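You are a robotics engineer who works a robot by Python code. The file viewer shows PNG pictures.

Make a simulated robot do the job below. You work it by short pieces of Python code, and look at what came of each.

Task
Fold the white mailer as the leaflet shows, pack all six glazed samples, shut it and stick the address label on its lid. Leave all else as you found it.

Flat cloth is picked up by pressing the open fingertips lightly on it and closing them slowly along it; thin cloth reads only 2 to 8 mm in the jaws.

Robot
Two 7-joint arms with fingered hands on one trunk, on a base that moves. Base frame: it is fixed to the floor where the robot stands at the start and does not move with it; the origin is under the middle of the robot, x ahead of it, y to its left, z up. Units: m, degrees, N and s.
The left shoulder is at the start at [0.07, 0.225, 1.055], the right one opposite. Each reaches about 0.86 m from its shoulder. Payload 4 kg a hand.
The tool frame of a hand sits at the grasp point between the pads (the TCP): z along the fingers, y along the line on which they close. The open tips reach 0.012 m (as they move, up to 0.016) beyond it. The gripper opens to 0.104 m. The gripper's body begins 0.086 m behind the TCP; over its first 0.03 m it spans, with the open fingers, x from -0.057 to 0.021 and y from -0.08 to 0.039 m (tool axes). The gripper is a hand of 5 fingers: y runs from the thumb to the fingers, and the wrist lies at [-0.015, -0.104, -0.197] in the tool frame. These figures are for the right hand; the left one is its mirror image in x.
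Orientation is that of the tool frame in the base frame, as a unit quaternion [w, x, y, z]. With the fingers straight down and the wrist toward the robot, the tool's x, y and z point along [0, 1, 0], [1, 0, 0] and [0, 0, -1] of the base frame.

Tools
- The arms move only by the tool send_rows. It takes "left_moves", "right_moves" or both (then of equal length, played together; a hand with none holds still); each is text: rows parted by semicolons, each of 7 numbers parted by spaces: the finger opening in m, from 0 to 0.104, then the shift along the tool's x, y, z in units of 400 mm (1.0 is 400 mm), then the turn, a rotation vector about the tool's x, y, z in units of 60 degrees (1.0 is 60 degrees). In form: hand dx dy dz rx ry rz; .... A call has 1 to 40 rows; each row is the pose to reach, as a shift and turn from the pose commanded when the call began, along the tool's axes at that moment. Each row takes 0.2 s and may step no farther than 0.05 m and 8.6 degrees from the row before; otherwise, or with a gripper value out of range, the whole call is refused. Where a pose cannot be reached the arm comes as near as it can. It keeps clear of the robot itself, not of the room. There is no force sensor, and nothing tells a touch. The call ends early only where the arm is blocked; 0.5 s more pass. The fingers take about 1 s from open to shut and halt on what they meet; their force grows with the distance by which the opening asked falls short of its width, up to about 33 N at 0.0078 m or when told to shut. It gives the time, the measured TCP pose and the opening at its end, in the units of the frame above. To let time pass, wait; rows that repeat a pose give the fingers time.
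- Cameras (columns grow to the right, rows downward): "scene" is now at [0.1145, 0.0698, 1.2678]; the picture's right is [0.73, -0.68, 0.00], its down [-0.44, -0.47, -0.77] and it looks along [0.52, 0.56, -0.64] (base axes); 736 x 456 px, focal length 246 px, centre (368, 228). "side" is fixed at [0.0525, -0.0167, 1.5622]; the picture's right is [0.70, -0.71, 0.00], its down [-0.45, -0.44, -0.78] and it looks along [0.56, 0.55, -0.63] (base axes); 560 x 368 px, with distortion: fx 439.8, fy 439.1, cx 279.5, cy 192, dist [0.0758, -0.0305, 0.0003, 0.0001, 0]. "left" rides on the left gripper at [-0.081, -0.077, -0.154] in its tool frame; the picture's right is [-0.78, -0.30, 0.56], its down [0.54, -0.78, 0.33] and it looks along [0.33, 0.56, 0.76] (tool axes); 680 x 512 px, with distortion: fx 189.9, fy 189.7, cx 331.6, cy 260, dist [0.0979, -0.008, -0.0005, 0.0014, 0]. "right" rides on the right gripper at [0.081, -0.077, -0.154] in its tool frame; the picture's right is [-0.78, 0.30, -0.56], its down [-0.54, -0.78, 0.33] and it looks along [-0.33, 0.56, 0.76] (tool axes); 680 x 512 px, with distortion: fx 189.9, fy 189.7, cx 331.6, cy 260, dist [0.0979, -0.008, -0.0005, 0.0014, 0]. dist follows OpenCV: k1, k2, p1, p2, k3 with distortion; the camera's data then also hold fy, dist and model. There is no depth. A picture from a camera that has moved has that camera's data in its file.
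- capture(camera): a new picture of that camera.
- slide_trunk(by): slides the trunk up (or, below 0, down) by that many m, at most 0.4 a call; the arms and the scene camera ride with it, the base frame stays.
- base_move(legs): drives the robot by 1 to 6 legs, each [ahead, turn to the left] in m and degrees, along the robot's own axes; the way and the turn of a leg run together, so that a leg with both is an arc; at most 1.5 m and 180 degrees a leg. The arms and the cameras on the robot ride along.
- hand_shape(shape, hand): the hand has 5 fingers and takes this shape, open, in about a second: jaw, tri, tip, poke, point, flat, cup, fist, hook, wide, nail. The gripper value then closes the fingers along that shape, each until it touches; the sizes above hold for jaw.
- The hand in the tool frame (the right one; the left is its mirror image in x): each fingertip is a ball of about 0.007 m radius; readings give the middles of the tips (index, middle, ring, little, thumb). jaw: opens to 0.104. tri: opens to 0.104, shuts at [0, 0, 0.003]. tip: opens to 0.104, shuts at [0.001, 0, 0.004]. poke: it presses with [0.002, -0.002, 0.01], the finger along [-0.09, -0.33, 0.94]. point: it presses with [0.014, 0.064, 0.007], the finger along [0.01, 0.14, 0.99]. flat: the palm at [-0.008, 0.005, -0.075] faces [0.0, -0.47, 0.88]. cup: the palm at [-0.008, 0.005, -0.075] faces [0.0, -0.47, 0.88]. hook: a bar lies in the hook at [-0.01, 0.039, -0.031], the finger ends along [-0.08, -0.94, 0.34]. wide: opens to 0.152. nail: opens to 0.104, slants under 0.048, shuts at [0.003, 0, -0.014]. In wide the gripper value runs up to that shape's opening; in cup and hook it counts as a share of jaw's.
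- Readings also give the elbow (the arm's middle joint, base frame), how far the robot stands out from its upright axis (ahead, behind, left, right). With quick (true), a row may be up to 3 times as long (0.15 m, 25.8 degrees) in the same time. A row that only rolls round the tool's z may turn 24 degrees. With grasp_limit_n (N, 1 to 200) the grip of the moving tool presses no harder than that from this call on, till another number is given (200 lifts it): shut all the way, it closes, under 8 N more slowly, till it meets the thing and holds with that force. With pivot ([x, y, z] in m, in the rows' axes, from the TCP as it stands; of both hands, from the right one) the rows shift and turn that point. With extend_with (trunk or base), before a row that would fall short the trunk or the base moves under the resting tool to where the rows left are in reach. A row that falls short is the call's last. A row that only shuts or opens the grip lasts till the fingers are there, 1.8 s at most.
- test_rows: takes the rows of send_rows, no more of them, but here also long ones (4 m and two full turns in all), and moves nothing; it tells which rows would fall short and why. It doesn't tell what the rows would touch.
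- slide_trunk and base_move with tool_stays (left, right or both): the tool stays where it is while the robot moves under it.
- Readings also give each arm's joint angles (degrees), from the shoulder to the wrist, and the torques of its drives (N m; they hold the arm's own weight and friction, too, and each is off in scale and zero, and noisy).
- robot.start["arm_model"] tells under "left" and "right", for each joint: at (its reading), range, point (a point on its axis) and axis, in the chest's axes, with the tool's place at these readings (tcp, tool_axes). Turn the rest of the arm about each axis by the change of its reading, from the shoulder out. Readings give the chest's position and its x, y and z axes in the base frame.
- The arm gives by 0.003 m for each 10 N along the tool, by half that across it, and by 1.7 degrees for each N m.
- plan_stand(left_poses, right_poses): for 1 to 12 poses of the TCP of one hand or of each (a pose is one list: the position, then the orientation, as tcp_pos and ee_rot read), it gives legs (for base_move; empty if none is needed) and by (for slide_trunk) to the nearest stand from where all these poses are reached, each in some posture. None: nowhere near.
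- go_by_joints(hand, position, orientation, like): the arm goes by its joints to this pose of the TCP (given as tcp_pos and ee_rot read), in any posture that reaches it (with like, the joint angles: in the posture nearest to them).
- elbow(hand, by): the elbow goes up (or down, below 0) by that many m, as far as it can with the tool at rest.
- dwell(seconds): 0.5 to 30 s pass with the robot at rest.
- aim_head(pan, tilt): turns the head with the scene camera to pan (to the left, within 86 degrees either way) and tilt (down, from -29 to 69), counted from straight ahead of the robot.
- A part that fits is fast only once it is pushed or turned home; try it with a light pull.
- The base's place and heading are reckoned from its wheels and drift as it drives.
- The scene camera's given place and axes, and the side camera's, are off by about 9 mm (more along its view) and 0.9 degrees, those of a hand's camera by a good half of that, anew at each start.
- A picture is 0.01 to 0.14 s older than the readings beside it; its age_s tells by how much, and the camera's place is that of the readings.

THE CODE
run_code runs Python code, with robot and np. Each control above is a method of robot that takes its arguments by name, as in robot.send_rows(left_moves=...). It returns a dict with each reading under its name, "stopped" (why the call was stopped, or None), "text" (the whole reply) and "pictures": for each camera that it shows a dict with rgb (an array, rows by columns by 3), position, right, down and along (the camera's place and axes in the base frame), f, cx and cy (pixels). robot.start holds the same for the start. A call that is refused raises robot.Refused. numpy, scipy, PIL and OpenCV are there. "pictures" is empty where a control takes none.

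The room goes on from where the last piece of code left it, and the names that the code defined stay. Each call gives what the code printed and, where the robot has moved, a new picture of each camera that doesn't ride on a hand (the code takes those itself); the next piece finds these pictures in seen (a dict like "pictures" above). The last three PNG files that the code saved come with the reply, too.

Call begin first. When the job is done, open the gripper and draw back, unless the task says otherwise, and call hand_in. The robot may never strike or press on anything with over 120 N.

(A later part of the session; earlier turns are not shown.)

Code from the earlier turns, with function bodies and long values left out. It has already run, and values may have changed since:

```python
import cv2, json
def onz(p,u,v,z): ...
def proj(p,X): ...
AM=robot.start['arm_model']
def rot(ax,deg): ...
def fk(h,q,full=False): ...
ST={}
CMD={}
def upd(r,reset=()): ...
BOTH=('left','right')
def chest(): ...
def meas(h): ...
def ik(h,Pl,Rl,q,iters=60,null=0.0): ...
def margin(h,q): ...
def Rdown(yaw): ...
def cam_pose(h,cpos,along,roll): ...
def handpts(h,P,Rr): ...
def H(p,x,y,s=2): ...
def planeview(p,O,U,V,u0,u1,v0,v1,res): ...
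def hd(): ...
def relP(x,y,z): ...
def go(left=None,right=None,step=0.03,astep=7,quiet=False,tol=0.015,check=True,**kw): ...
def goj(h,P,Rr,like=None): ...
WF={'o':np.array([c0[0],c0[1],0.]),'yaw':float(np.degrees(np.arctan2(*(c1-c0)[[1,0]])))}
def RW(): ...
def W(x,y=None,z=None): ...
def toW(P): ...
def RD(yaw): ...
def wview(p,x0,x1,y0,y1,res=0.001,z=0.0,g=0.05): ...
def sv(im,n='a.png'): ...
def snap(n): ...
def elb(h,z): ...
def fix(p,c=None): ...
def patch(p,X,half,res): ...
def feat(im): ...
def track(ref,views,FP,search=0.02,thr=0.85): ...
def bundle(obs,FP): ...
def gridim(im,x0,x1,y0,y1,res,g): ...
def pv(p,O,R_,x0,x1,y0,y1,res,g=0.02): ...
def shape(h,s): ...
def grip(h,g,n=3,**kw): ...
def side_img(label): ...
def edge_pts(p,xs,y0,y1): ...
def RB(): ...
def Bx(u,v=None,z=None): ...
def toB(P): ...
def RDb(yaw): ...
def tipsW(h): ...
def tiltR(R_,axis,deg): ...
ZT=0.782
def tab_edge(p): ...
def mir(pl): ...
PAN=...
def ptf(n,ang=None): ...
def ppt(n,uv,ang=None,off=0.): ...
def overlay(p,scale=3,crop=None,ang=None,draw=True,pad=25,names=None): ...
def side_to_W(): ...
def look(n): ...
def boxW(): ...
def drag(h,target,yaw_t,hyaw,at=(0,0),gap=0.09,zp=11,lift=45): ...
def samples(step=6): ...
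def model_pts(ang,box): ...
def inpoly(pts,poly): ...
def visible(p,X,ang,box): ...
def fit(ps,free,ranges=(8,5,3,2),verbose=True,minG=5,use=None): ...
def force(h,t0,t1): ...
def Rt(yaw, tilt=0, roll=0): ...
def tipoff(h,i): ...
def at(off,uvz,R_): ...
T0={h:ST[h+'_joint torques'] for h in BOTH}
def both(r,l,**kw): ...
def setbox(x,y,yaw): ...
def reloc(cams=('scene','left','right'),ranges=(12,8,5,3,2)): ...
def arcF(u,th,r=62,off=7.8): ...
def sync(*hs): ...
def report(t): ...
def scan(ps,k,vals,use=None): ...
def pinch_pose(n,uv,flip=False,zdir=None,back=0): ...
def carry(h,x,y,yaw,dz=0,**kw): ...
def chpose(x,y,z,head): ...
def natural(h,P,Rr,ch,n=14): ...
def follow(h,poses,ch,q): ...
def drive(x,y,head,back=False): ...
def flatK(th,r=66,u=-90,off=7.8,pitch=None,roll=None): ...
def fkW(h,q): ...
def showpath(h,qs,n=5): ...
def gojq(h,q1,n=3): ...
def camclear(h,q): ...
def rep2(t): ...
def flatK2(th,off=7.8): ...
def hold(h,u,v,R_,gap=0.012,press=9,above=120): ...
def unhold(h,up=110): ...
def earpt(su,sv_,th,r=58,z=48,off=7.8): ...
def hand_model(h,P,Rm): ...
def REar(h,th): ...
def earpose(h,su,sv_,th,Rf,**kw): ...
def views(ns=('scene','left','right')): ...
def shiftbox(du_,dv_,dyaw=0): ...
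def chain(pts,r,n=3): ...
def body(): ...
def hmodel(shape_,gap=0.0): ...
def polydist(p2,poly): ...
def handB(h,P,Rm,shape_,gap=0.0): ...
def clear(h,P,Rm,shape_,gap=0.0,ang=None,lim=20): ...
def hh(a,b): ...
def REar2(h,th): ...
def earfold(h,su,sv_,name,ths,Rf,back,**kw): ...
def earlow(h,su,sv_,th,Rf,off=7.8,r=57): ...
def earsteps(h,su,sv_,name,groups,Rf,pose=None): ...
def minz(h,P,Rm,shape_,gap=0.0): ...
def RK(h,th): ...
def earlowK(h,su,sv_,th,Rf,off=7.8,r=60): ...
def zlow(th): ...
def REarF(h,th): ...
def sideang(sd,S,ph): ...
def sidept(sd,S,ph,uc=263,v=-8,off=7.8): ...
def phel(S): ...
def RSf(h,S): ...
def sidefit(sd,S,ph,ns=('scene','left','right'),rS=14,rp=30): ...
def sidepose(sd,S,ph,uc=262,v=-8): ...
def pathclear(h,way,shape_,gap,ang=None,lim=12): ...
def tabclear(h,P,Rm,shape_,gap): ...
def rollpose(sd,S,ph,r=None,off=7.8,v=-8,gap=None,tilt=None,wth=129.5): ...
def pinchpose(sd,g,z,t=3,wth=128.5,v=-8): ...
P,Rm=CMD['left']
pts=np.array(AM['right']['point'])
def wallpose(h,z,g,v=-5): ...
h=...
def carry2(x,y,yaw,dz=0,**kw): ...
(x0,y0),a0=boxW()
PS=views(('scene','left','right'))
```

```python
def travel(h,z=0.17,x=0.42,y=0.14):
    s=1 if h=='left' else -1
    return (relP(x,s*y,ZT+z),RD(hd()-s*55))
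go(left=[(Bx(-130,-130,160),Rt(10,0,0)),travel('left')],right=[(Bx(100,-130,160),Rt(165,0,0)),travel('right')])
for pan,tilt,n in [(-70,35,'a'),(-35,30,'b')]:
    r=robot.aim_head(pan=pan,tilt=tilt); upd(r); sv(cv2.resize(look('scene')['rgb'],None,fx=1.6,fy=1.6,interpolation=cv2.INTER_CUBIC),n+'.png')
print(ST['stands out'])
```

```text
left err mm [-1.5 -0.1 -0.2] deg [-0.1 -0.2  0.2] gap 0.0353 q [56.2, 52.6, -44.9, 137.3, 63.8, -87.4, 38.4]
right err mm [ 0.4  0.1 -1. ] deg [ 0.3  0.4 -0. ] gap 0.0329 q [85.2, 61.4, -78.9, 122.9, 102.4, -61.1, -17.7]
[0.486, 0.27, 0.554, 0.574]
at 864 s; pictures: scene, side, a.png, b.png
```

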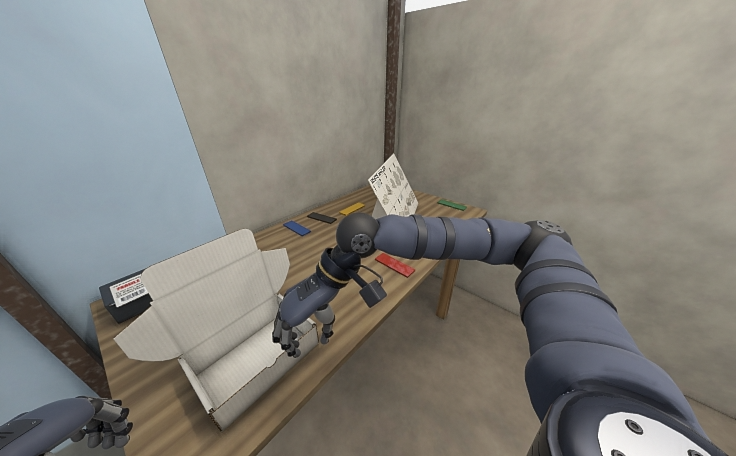

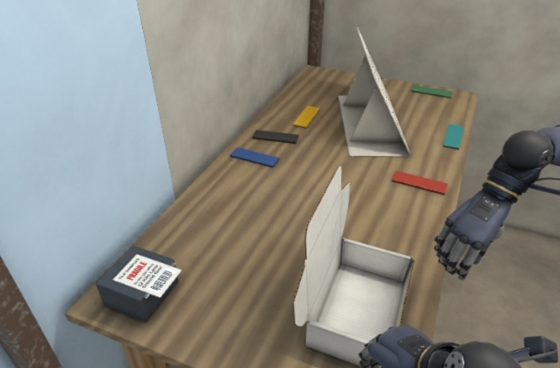

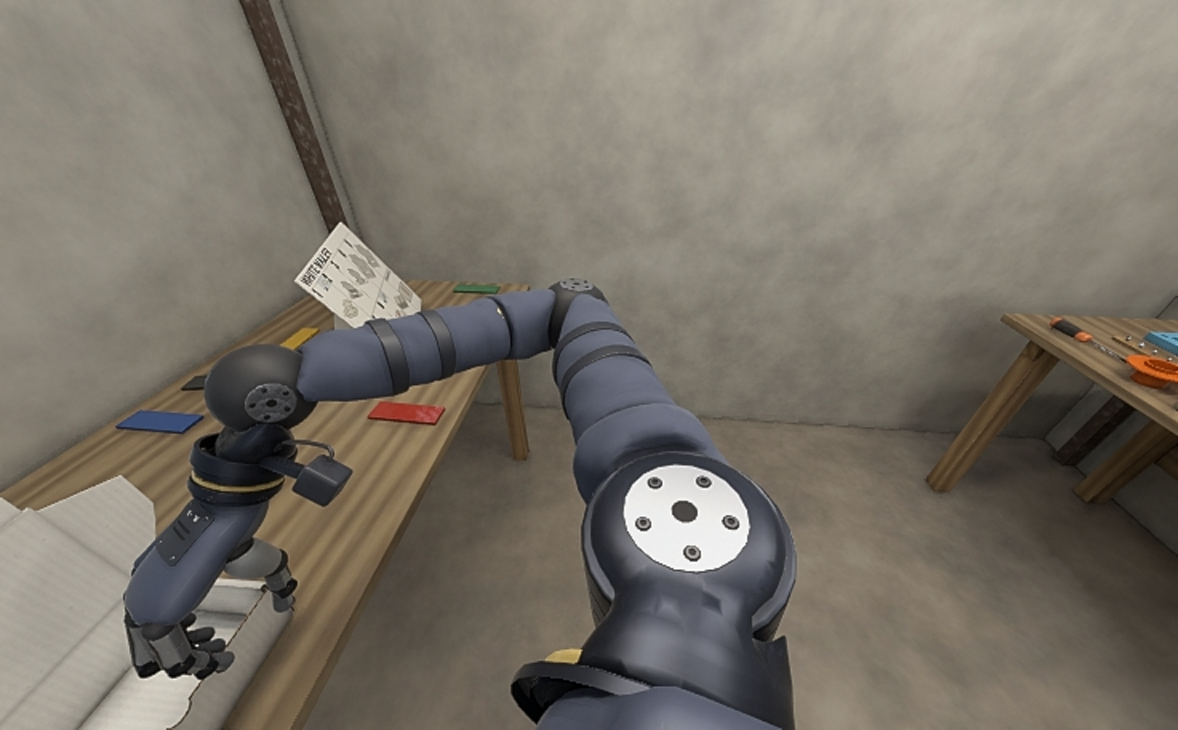

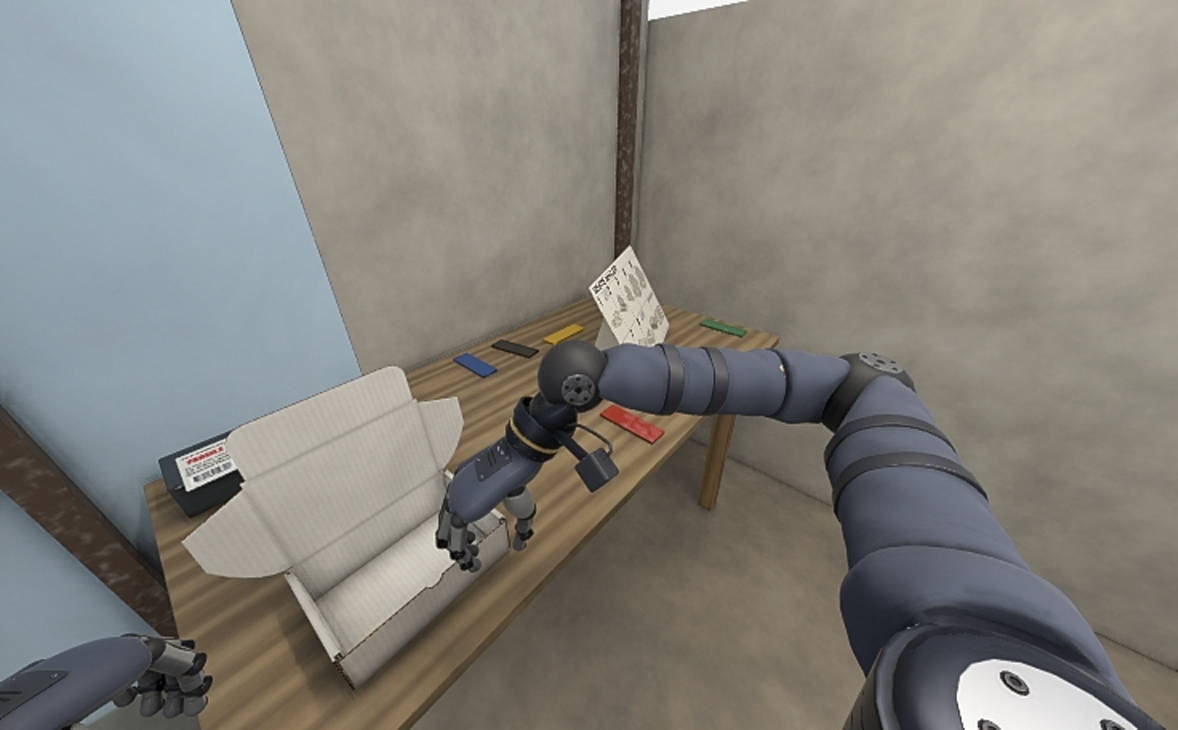

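```python
r=robot.aim_head(pan=-70,tilt=35); upd(r); p=look('scene')
for nm,uv,z in [('wall',(480,403),0),('wall',(800,424),0),('wall',(1040,440),0),('leg',(518,458),0),('leg2',(936,490),0),('t2',(1003,316),0.78),('t2b',(1178,420),0.78)]:
    try: print(nm,toW(onz(p,np.array(uv)/1.6,z)).round(2))
    except Exception as e: print(e)
r=robot.aim_head(pan=0,tilt=50); upd(r)
drive(0.58,-0.36,90)
print(toW(chest()[0]),hd()-WF['yaw'])
reloc(cams=('scene',))
sv(overlay(look('scene'),3),'a.png')
```

```text
onz() missing 1 required positional argument: 'z'
onz() missing 1 required positional argument: 'z'
onz() missing 1 required positional argument: 'z'
onz() missing 1 required positional argument: 'z'
onz() missing 1 required positional argument: 'z'
onz() missing 1 required positional argument: 'z'
onz() missing 1 required positional argument: 'z'
[[0.0, -72.106], [0.534, 0.0], [0.0, 86.64]]
[ 0.5782 -0.3521  0.3383] 91.16545654639218
reloc -0.53 [-3.8  1.1  0. ] chest [ 0.578 -0.346  0.338] heading 91.7
scene crop (118, 103, 328, 303) scale 3
at 878 s; pictures: scene, side, a.png
```

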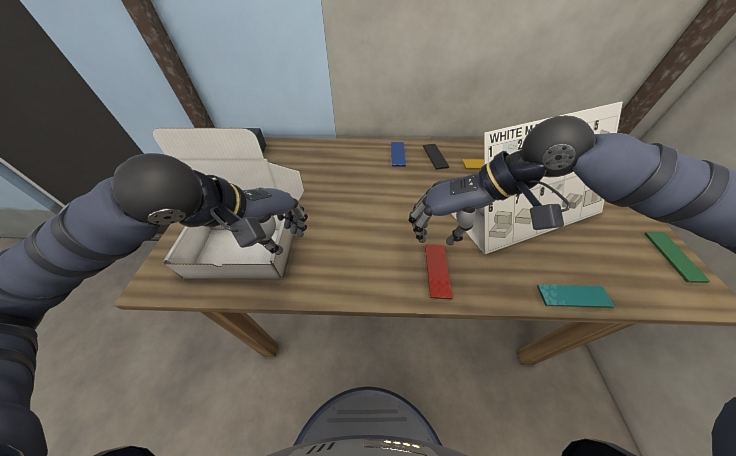

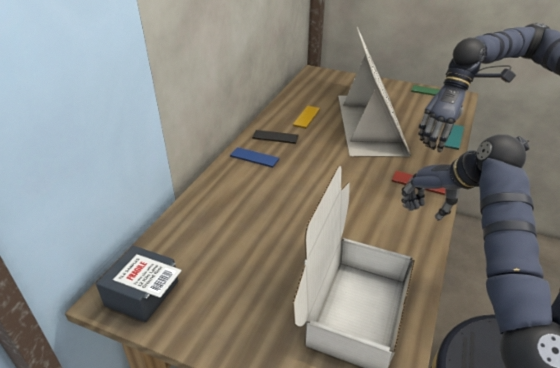

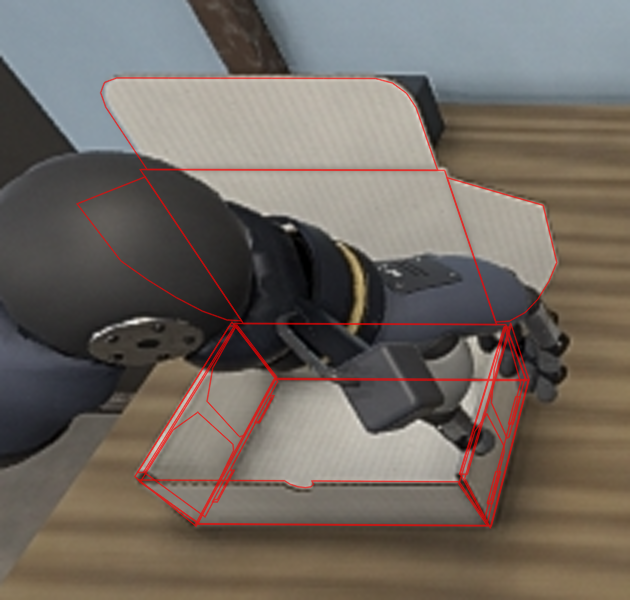

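```python
for nm,uv,z in [('wall',(480,403),0),('wall',(800,424),0),('wall',(1040,440),0),('leg',(518,458),0),('leg2',(936,490),0),('t2',(1003,316),0.78),('t2b',(1178,420),0.78)]:
    print(nm,toW(onz(p,uv[0]/1.6,uv[1]/1.6,z)).round(2))
def RDw(yaw): return RD(WF['yaw']+yaw)
def Rw(yaw,tilt=0,roll=0): return RDw(yaw)@rot([1,0,0],-tilt)@rot([0,1,0],roll)
go(right=[(W(0.73,0.06,0.08),Rw(170),0.08)])
PS=views(('scene','right','side'))
sv(cv2.resize(PS[1]['rgb'],None,fx=1.6,fy=1.6,interpolation=cv2.INTER_CUBIC),'a.png')
sv(np.hstack([wview(q,0.65,0.85,0,0.22,res=0.0005,z=0.008,g=0.05) for q in PS]),'b.png')
print(toW(ST['left_elbow']),toW(ST['right_elbow']))
```

```text
wall [ 1.65  0.38 -0.78]
wall [ 1.64 -1.22 -0.78]
wall [ 1.63 -2.28 -0.78]
leg [ 1.31  0.1  -0.78]
leg2 [ 1.3  -1.64 -0.78]
t2 [ 1.31 -1.46 -0.  ]
t2b [ 0.87 -1.48 -0.  ]
right err mm [0.9 0.4 1.4] deg [-0.2 -0.1 -0.2] gap 0.0795 q [72.9, 61.6, -80.8, 116.6, 108.9, -63.7, -52.4]
[ 0.0926 -0.1072  0.2347] [ 1.0757 -0.0947  0.2899]
at 879 s; pictures: scene, side, a.png, b.png
```

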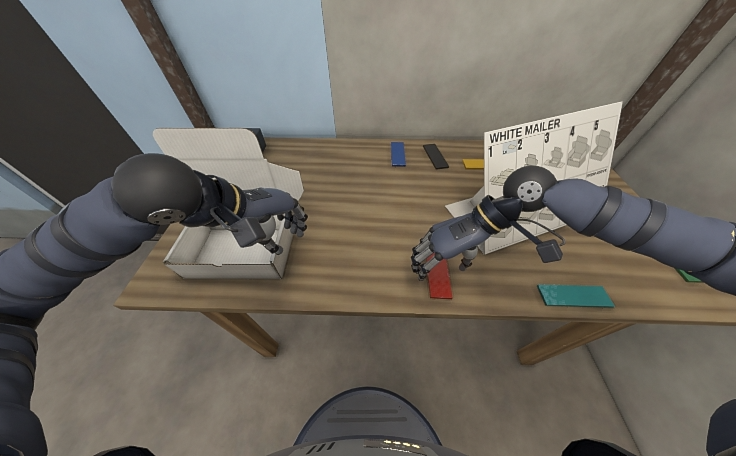

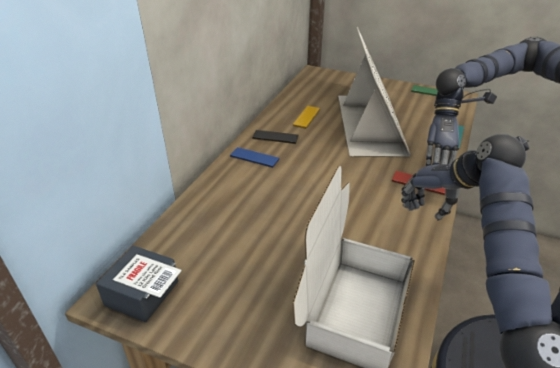

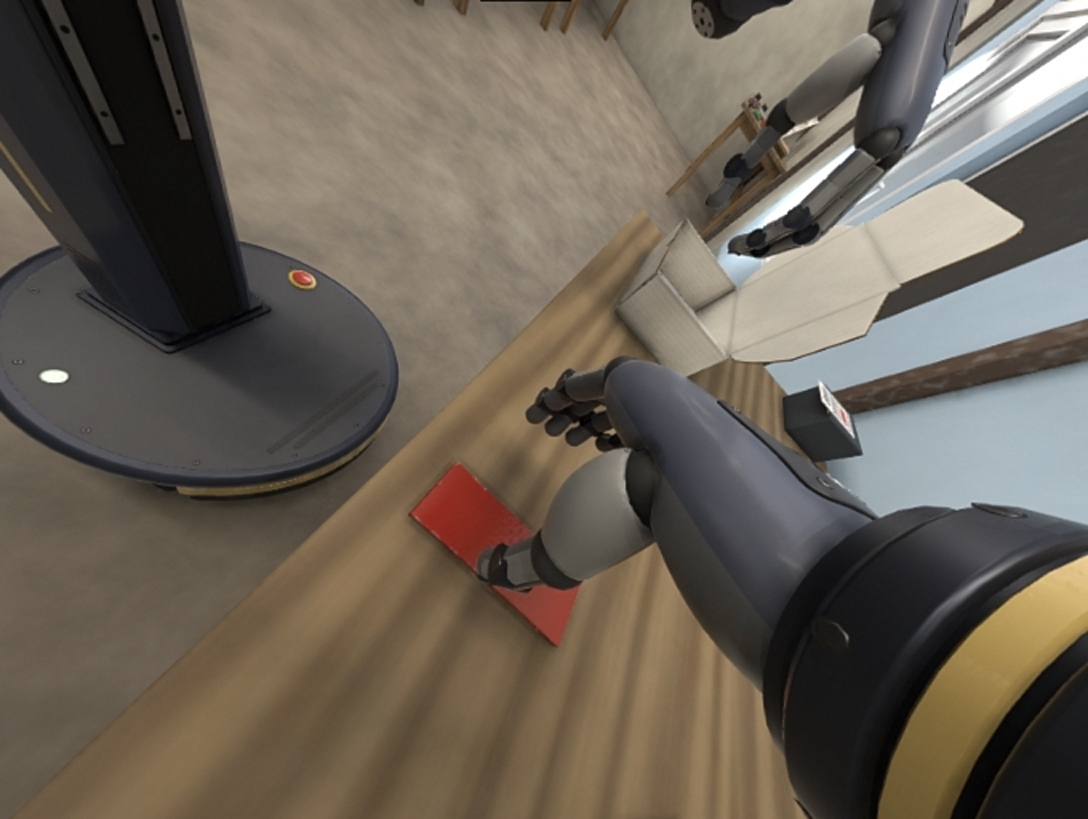

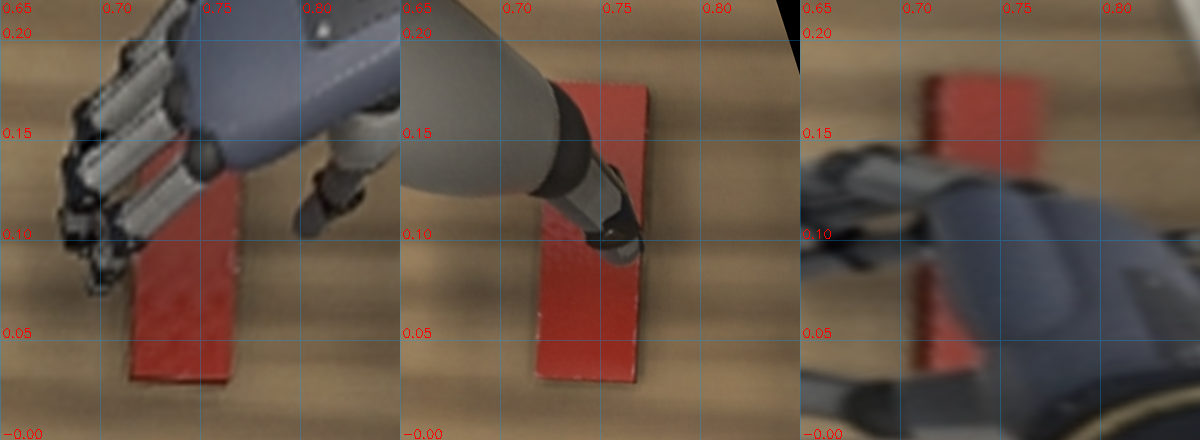

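```python
go(right=[(W(0.80,0.03,0.13),Rw(190,25,0),0.08)],left=[(W(0.42,0.02,0.15),Rw(-5,25,0))])
pr=look('right'); pl=look('left')
sv(cv2.resize(pr['rgb'],None,fx=1.5,fy=1.5,interpolation=cv2.INTER_CUBIC),'a.png'); sv(cv2.resize(pl['rgb'],None,fx=1.5,fy=1.5,interpolation=cv2.INTER_CUBIC),'b.png')
c,Rc=chest(); O=np.array([c[0],c[1],ZT])
ims=[planeview(q,O,Rc[:,0],np.array([0,0,1.]),-0.3,0.45,-0.8,0.5,0.002) for q in (pr,pl)]
for im in ims:
    for x in np.arange(-0.2,0.45,0.1): cv2.line(im,(int((x+0.3)/0.002),0),(int((x+0.3)/0.002),im.shape[0]),(0,160,255) if abs(x)>0.01 else (255,0,0),1)
    cv2.line(im,(0,250),(im.shape[1],250),(255,0,0),1)
sv(np.hstack(ims),'c.png')
```

```text
left err mm [-1.6  1.1 -0.5] deg [ 0.5  0.  -0.2] gap 0.0353 q [24.1, 76.8, -30.8, 133.0, 114.3, -40.6, -43.4]
right err mm [ 0.4 -0.6  1.5] deg [ 0.1  0.1 -0. ] gap 0.0797 q [66.4, 69.3, -73.5, 101.9, 142.9, -86.4, -92.6]
at 881 s; pictures: scene, side, a.png, b.png, c.png
```

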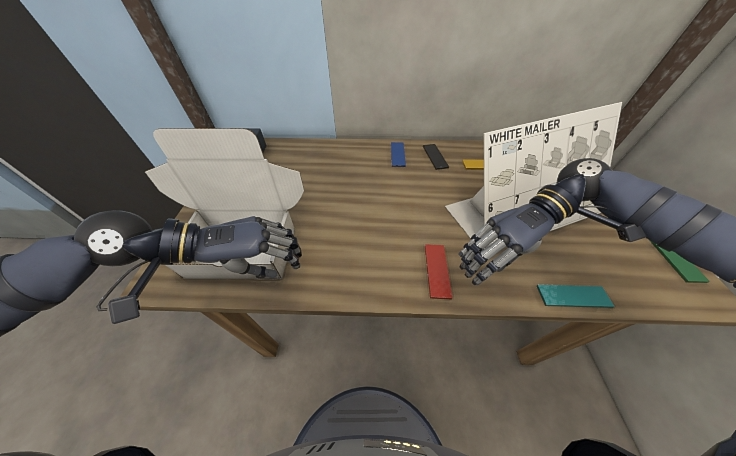

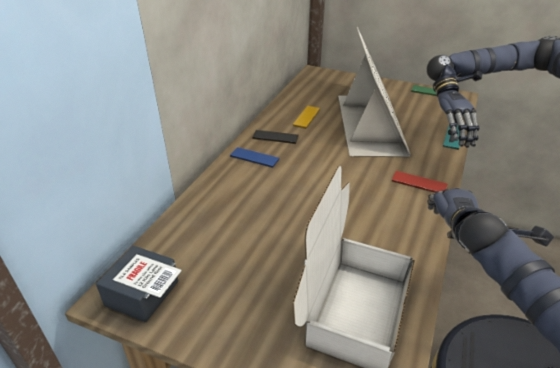

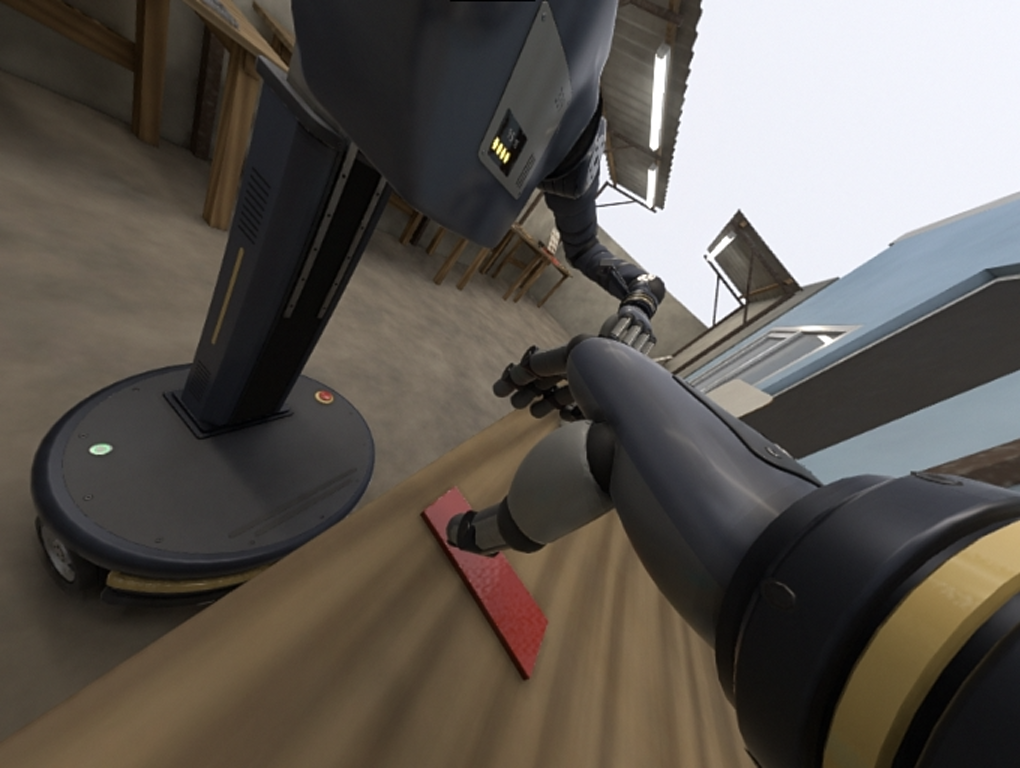

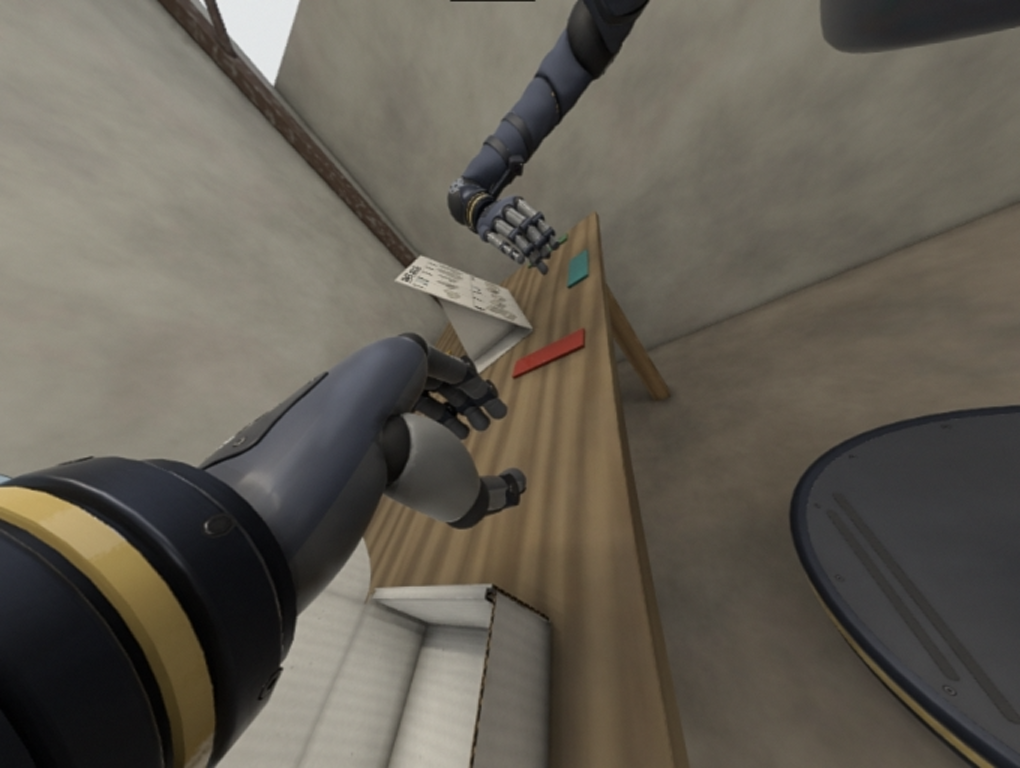

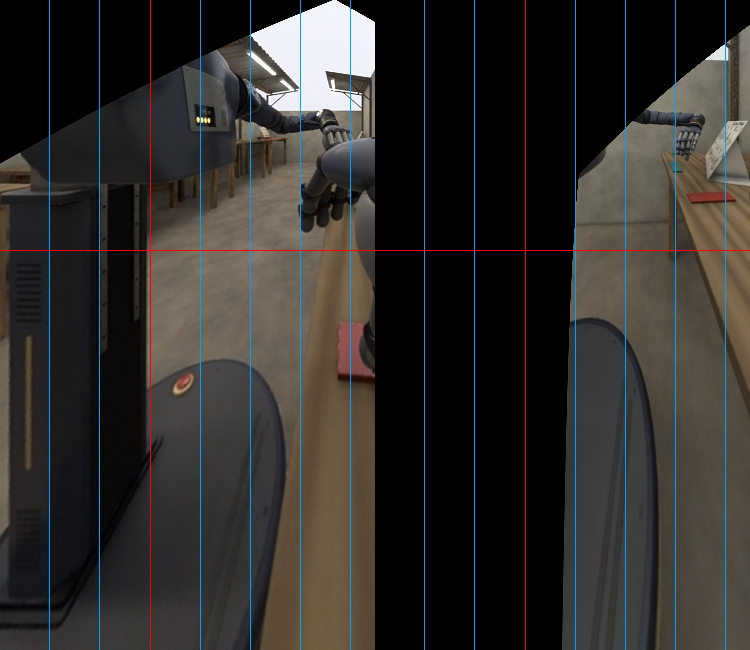

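```python
go(right=[(W(0.72,-0.04,0.12),Rw(160,5,0),0.08)],quiet=True)
r=robot.aim_head(pan=-20,tilt=40); upd(r)
ps=look('scene'); pside=look('side')
sv(cv2.resize(ps['rgb'][60:330,220:620],None,fx=3,fy=3,interpolation=cv2.INTER_CUBIC),'a.png')
sv(np.vstack([wview(q,0.55,1.45,0.25,0.72,res=0.00085,z=0.008,g=0.05) for q in (ps,pside)]),'b.png')
sv(cv2.resize(pside['rgb'][10:210,210:490],None,fx=4,fy=4,interpolation=cv2.INTER_CUBIC),'c.png')
```

```text
at 884 s; pictures: scene, side, a.png, b.png, c.png
```

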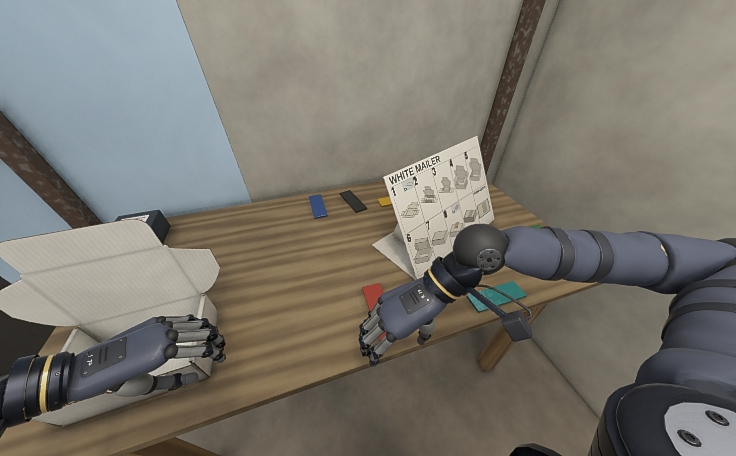

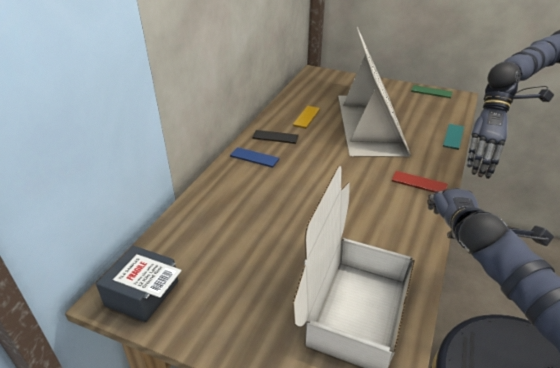

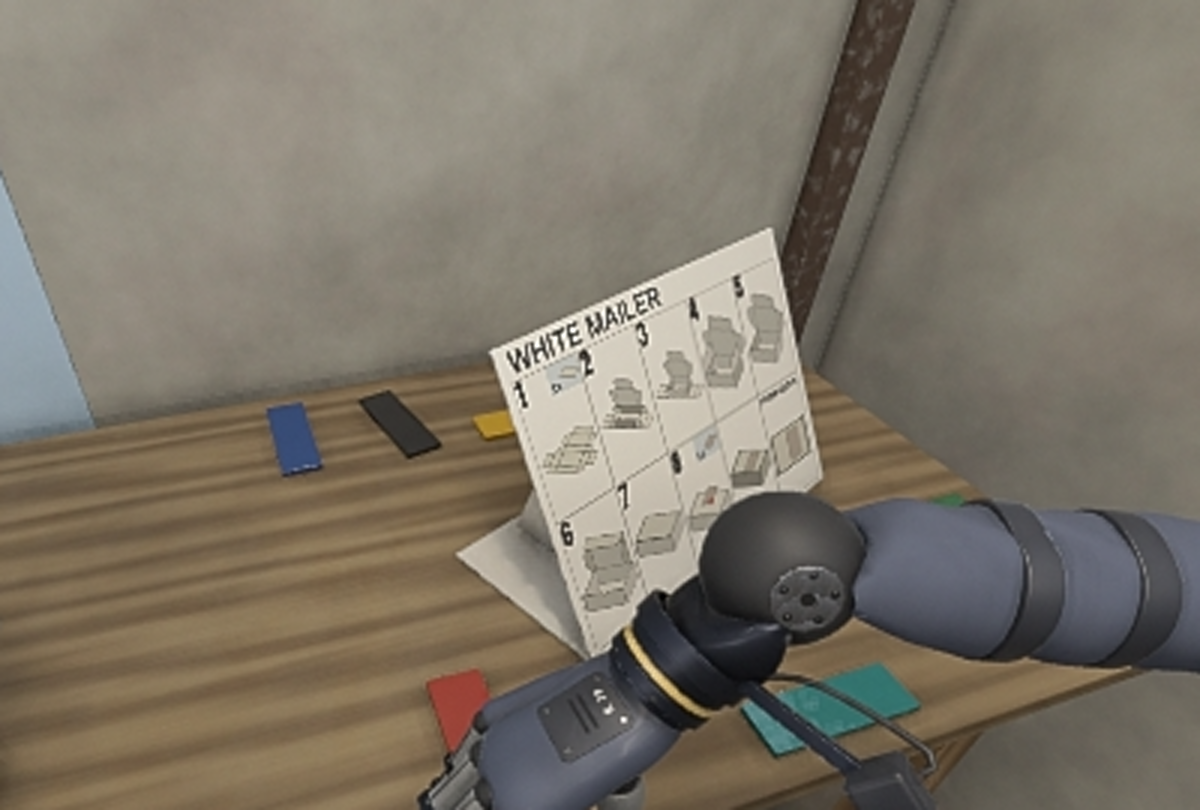

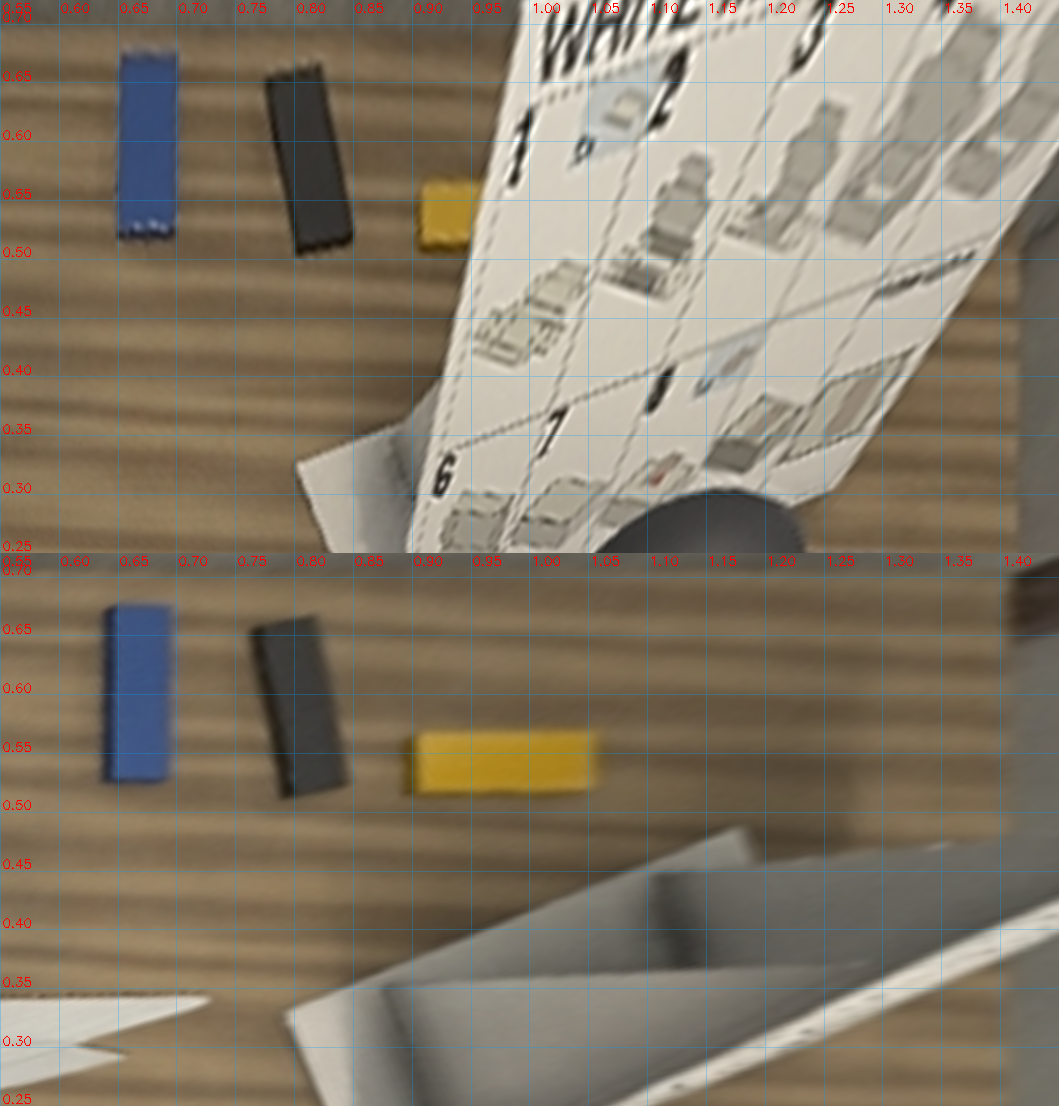

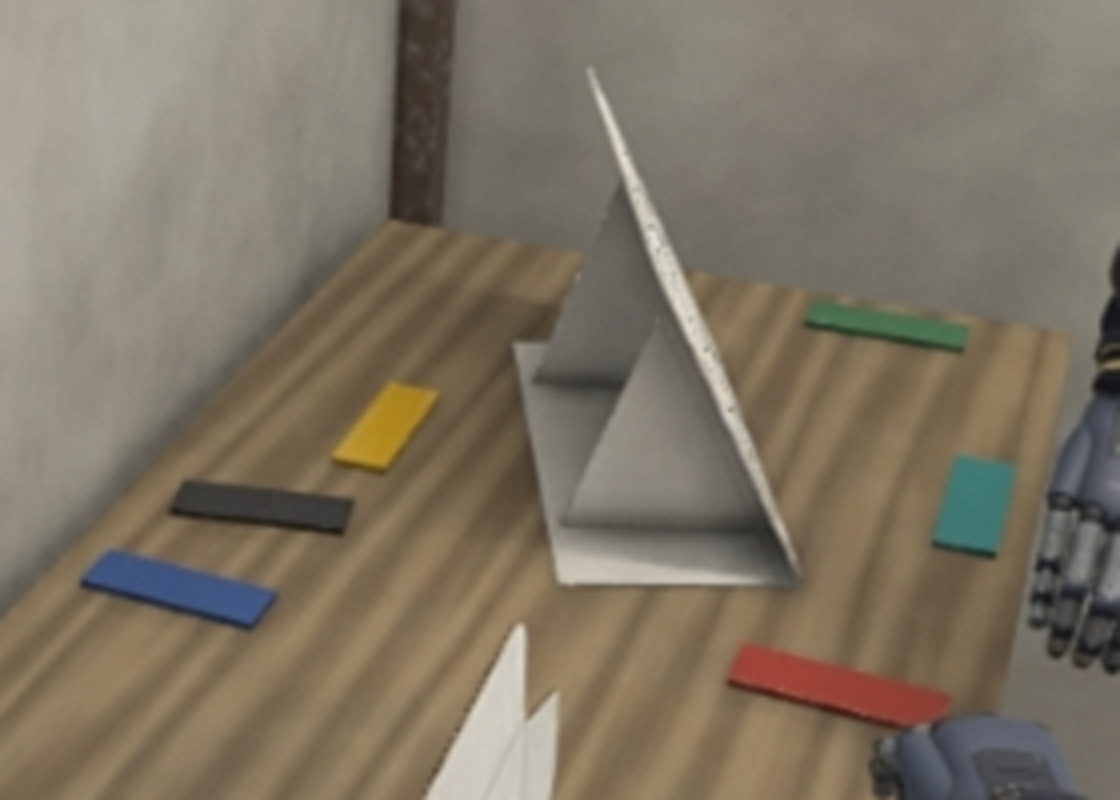

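```python
def rect_pts(a,b,c,n=14,m=10):
    a,b,c=map(np.array,(a,b,c)); s,t=np.meshgrid(np.linspace(0,1,n),np.linspace(0,1,m)); return a+s.reshape(-1,1)*(b-a)+t.reshape(-1,1)*(c-a)
STAND=np.vstack([rect_pts((0.872,0.150,0),(1.262,0.31,0),(0.815,0.29,0.275),30,22),rect_pts((0.872,0.150,0.003),(1.262,0.31,0.003),(0.797,0.328,0.003),30,14)]+
   [rect_pts(a,b,(np.array(a)+[-0.04,0.1,0.19]),10,10) for a,b in [((0.95,0.18,0),(0.95,0.18,0))]]+
   [np.array([np.array(p0)*(1-s-t)+np.array(p1)*s+np.array(p2)*t for s in np.linspace(0,1,10) for t in np.linspace(0,1,10) if s+t<=1.001]) for p0,p1,p2 in [((0.95,0.18,0),(0.88,0.35,0),(0.91,0.28,0.19)),((1.18,0.275,0),(1.11,0.445,0),(1.14,0.375,0.19))]])
DISP=rect_pts((0.04,0.52,0.075),(0.17,0.52,0.075),(0.04,0.69,0.075),8,10)
from scipy.spatial import cKDTree
KS=cKDTree(np.vstack([STAND,DISP]))
def boxcloud():
    out=[]
    for n in PAN:
        pl=np.array(PAN[n][3]); lo,hi=pl.min(0),pl.max(0); g=np.array([(x,y) for x in np.linspace(lo[0],hi[0],int((hi[0]-lo[0])/14)+2) for y in np.linspace(lo[1],hi[1],int((hi[1]-lo[1])/14)+2)])
        g=g[polydist(g,PAN[n][3])<1]; out.append(toW(Bx(ppt(n,np.vstack([g,pl])))))
    return np.vstack(out)
def armspheres(h,q,ch=None,gap=0.06,shape_='jaw',hand=True):
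    c,Rc=ch or chest(); P,RR,pts,_=fk(h,q,True); pts=pts@Rc.T+c; P=Rc@P+c; RR=Rc@RR
    S=[];r=[]
    for a,b,ra,rb in [(pts[1],pts[3],0.068,0.052),(pts[3],pts[5],0.052,0.043)]:
        for s in np.linspace(0,1,9): S.append(a+(b-a)*s); r.append(ra+(rb-ra)*s)
    S=np.array(S); r=np.array(r); lab=['upper']*9+['fore']*9
    if hand:
        sg=np.array([1 if h=='right' else -1,1,1])
        for k,v in hmodel(shape_,gap).items():
            S=np.vstack([S,P+(v[:,:3]*sg/1000)@RR.T]); r=np.r_[r,v[:,3]/1000]; lab+=[k]*len(v)
    return toW(S),r,np.array(lab)
def armclear(h,q,ch=None,KB=None,**kw):
    S,r,lab=armspheres(h,q,ch,**kw); KB=KB or cKDTree(boxcloud()); o={}
    for nm,d in (('stand',KS.query(S)[0]-r),('box',KB.query(S)[0]-r),('wall',np.minimum(0.72-S[:,1],1.63-S[:,0])-r)):
        i=np.argmin(d); o[nm]=(int(d[i]*1000),str(lab[i]))
    m=np.isin(lab,['upper','fore','body'])&(S[:,1]>-r)&(S[:,0]>-r)&(S[:,0]<1.41+r)
    if m.any(): o['table']=int(((S[:,2]-r)[m]).min()*1000)
    return o
def now():
    KB=cKDTree(boxcloud())
    for h in BOTH: print(h,armclear(h,ST[h+'_joint angles'],KB=KB),'elbow',toW(ST[h+'_elbow']).round(2))
print(hmodel('jaw',0.05)['body'].round(0).tolist())
now()
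r=robot.aim_head(pan=0,tilt=52); upd(r)
go(right=[(W(0.90,-0.06,0.12),Rw(165,10,0),0.08)],quiet=True)
h='left'; shape(h,'tri'); grip(h,0.075); print(ST['left_fingertips']); grip(h,0.05); print(ST['left_fingertips']); grip(h,0.075)
go(left=[(W(0.55,0.08,0.13),Rw(0,5,0)),(W(0.745,0.105,0.07),Rw(-2.5))]); now()
PS=views(('scene','left','right'))
sv(np.hstack([wview(q,0.65,0.85,0,0.22,res=0.0005,z=0.008,g=0.05) for q in PS]),'b.png')
```

```text
[[13.0, 27.0, -80.0, 13.0], [11.0, 13.0, -91.0, 13.0], [9.0, -2.0, -102.0, 13.0], [6.0, -16.0, -113.0, 13.0], [4.0, -31.0, -124.0, 13.0], [2.0, -45.0, -135.0, 13.0], [-8.0, 30.0, -86.0, 13.0], [-9.0, 15.0, -96.0, 13.0], [-9.0, 0.0, -106.0, 13.0], [-10.0, -15.0, -115.0, 13.0], [-10.0, -30.0, -125.0, 13.0], [-11.0, -45.0, -135.0, 13.0], [-27.0, 27.0, -88.0, 13.0], [-26.0, 13.0, -97.0, 13.0], [-25.0, -2.0, -107.0, 13.0], [-24.0, -16.0, -116.0, 13.0], [-23.0, -31.0, -126.0, 13.0], [-22.0, -45.0, -135.0, 13.0], [-45.0, 20.0, -90.0, 13.0], [-43.0, 7.0, -99.0, 13.0], [-40.0, -6.0, -108.0, 13.0], [-38.0, -19.0, -117.0, 13.0], [-35.0, -32.0, -126.0, 13.0], [-33.0, -45.0, -135.0, 13.0], [-15.0, -60.0, -140.0, 44.0], [-15.0, -75.0, -159.0, 44.0], [-15.0, -89.0, -178.0, 44.0], [-15.0, -104.0, -197.0, 44.0], [10.0, -70.0, -165.0, 10.0], [28.0, -72.0, -162.0, 10.0], [46.0, -74.0, -160.0, 10.0], [63.0, -75.0, -157.0, 10.0], [81.0, -77.0, -154.0, 10.0], [81.0, -77.0, -154.0, 28.0]]
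left {'stand': (424, 'rest'), 'box': (78, 'thumb'), 'wall': (642, 'rest'), 'table': 205} elbow [ 0.03 -0.24  0.27]
right {'stand': (232, 'body'), 'box': (321, 'rest'), 'wall': (463, 'upper'), 'table': 198} elbow [ 1.11 -0.17  0.31]
[[-0.0072, 0.0455, 0.0042], [0.0089, 0.045, 0.0038], [0.0246, -0.0073, -0.0555], [0.0359, -0.0078, -0.062], [-0.0001, -0.0451, 0.0027]]
[[-0.0081, 0.0327, 0.004], [0.0099, 0.0316, 0.0033], [0.0249, -0.0066, -0.0556], [0.0359, -0.0078, -0.062], [-0.0003, -0.0313, 0.0029]]
left err mm [-0.7 -1.2  0.1] deg [-0.1  0.   0. ] gap 0.0728 q [60.5, 1.3, -69.4, 92.2, 54.8, -71.7, 7.7]
left {'stand': (75, 'rest'), 'box': (69, 'upper'), 'wall': (549, 'rest'), 'table': 126} elbow [0.35 0.01 0.18]
right {'stand': (209, 'rest'), 'box': (498, 'rest'), 'wall': (452, 'upper'), 'table': 204} elbow [ 1.12 -0.32  0.36]
at 895 s; pictures: scene, side, b.png
```

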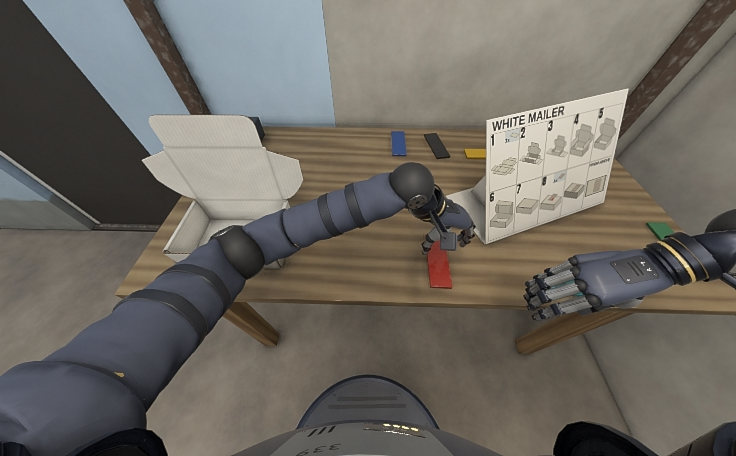

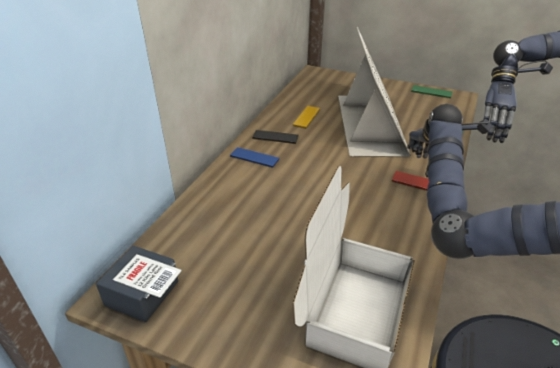

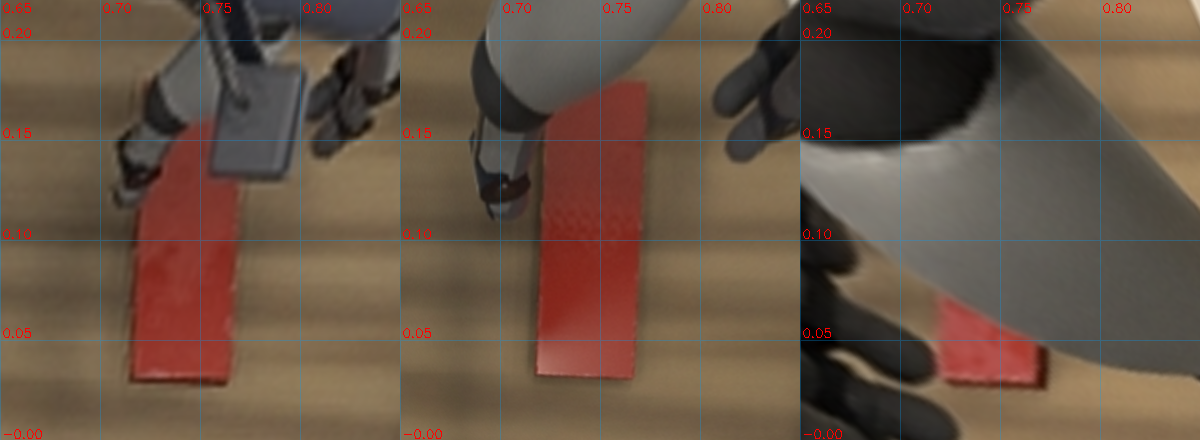

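```python
r=robot.elbow(hand='left',by=0.08); upd(r); now()
def picktile(h,x,y,yaw,tilt=0,roll=0,z=0.0105,force_=20,lift=0.02):
    R_=Rw(yaw,tilt,roll)
    go(**{h:[(W(x,y,0.028),R_,0.072)]},step=0.015,quiet=True)
    e=toW(meas(h)[0])-np.array([x,y,0.028]); print('pre err',(e*1000).round(1))
    c=np.clip(e,-0.003,0.003)*[1,1,1]
    T0[h]=ST[h+'_joint torques']
    go(**{h:[(W(x-c[0],y-c[1],z-c[2]),R_)]},step=0.004,quiet=True)
    print('down',(toW(tipsW(h))[[0,1,4]]*1000).round(1).tolist(),force(h,T0[h],ST[h+'_joint torques']))
    grip(h,0.058,n=2); grip(h,0.035,n=3,grasp_limit_n=force_)
    print('gap',ST[h+'_finger_gap'],(toW(tipsW(h))[[0,1,4]]*1000).round(1).tolist()); ZG[h]=toW(meas(h)[0])[2]
    if lift:
        P,Rm=CMD[h]; go(**{h:[(P+[0,0,lift],Rm)]},step=0.004,quiet=True); print('lifted gap',ST[h+'_finger_gap'],'ZG',ZG[h].round(4),np.round(ST[h+'_fingertips'],4)[[0,1,4]].tolist())
ZG={}
picktile('left',0.7455,0.1065,-2)
PS=views(('scene','left','right'))
def crop_at(p,Xw,half=60,scale=5):
    u,v=proj(p,np.array([Xw]))[0]; u0,v0=int(max(0,u-half)),int(max(0,v-half*0.75)); im=p['rgb'][v0:v0+int(half*1.5),u0:u0+2*half]
    return cv2.resize(im,None,fx=scale,fy=scale,interpolation=cv2.INTER_CUBIC)
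sv(crop_at(PS[0],meas('left')[0]),'a.png'); sv(crop_at(PS[1],meas('left')[0],110,3.5),'b.png'); sv(crop_at(PS[2],meas('left')[0],70,5),'c.png')
```

```text
left {'stand': (75, 'rest'), 'box': (132, 'upper'), 'wall': (549, 'rest'), 'table': 136} elbow [0.34 0.04 0.26]
right {'stand': (209, 'rest'), 'box': (498, 'rest'), 'wall': (451, 'upper'), 'table': 205} elbow [ 1.12 -0.32  0.36]
pre err [ 0.2  0.5 -1.7]
down [[787.2, 113.0, 7.0], [781.6, 129.8, 7.1], [701.3, 90.4, 8.4]] [-1.2 -0.2  1.4]
gap 0.0385 [[771.8, 108.3, 13.4], [772.5, 124.9, 12.0], [724.4, 99.3, 12.3]]
lifted gap 0.0349 ZG 0.0152 [[-0.0092, 0.0247, 0.0039], [0.0092, 0.0256, 0.0042], [-0.0001, -0.0249, 0.0033]]
at 903 s; pictures: scene, side, a.png, b.png, c.png
```

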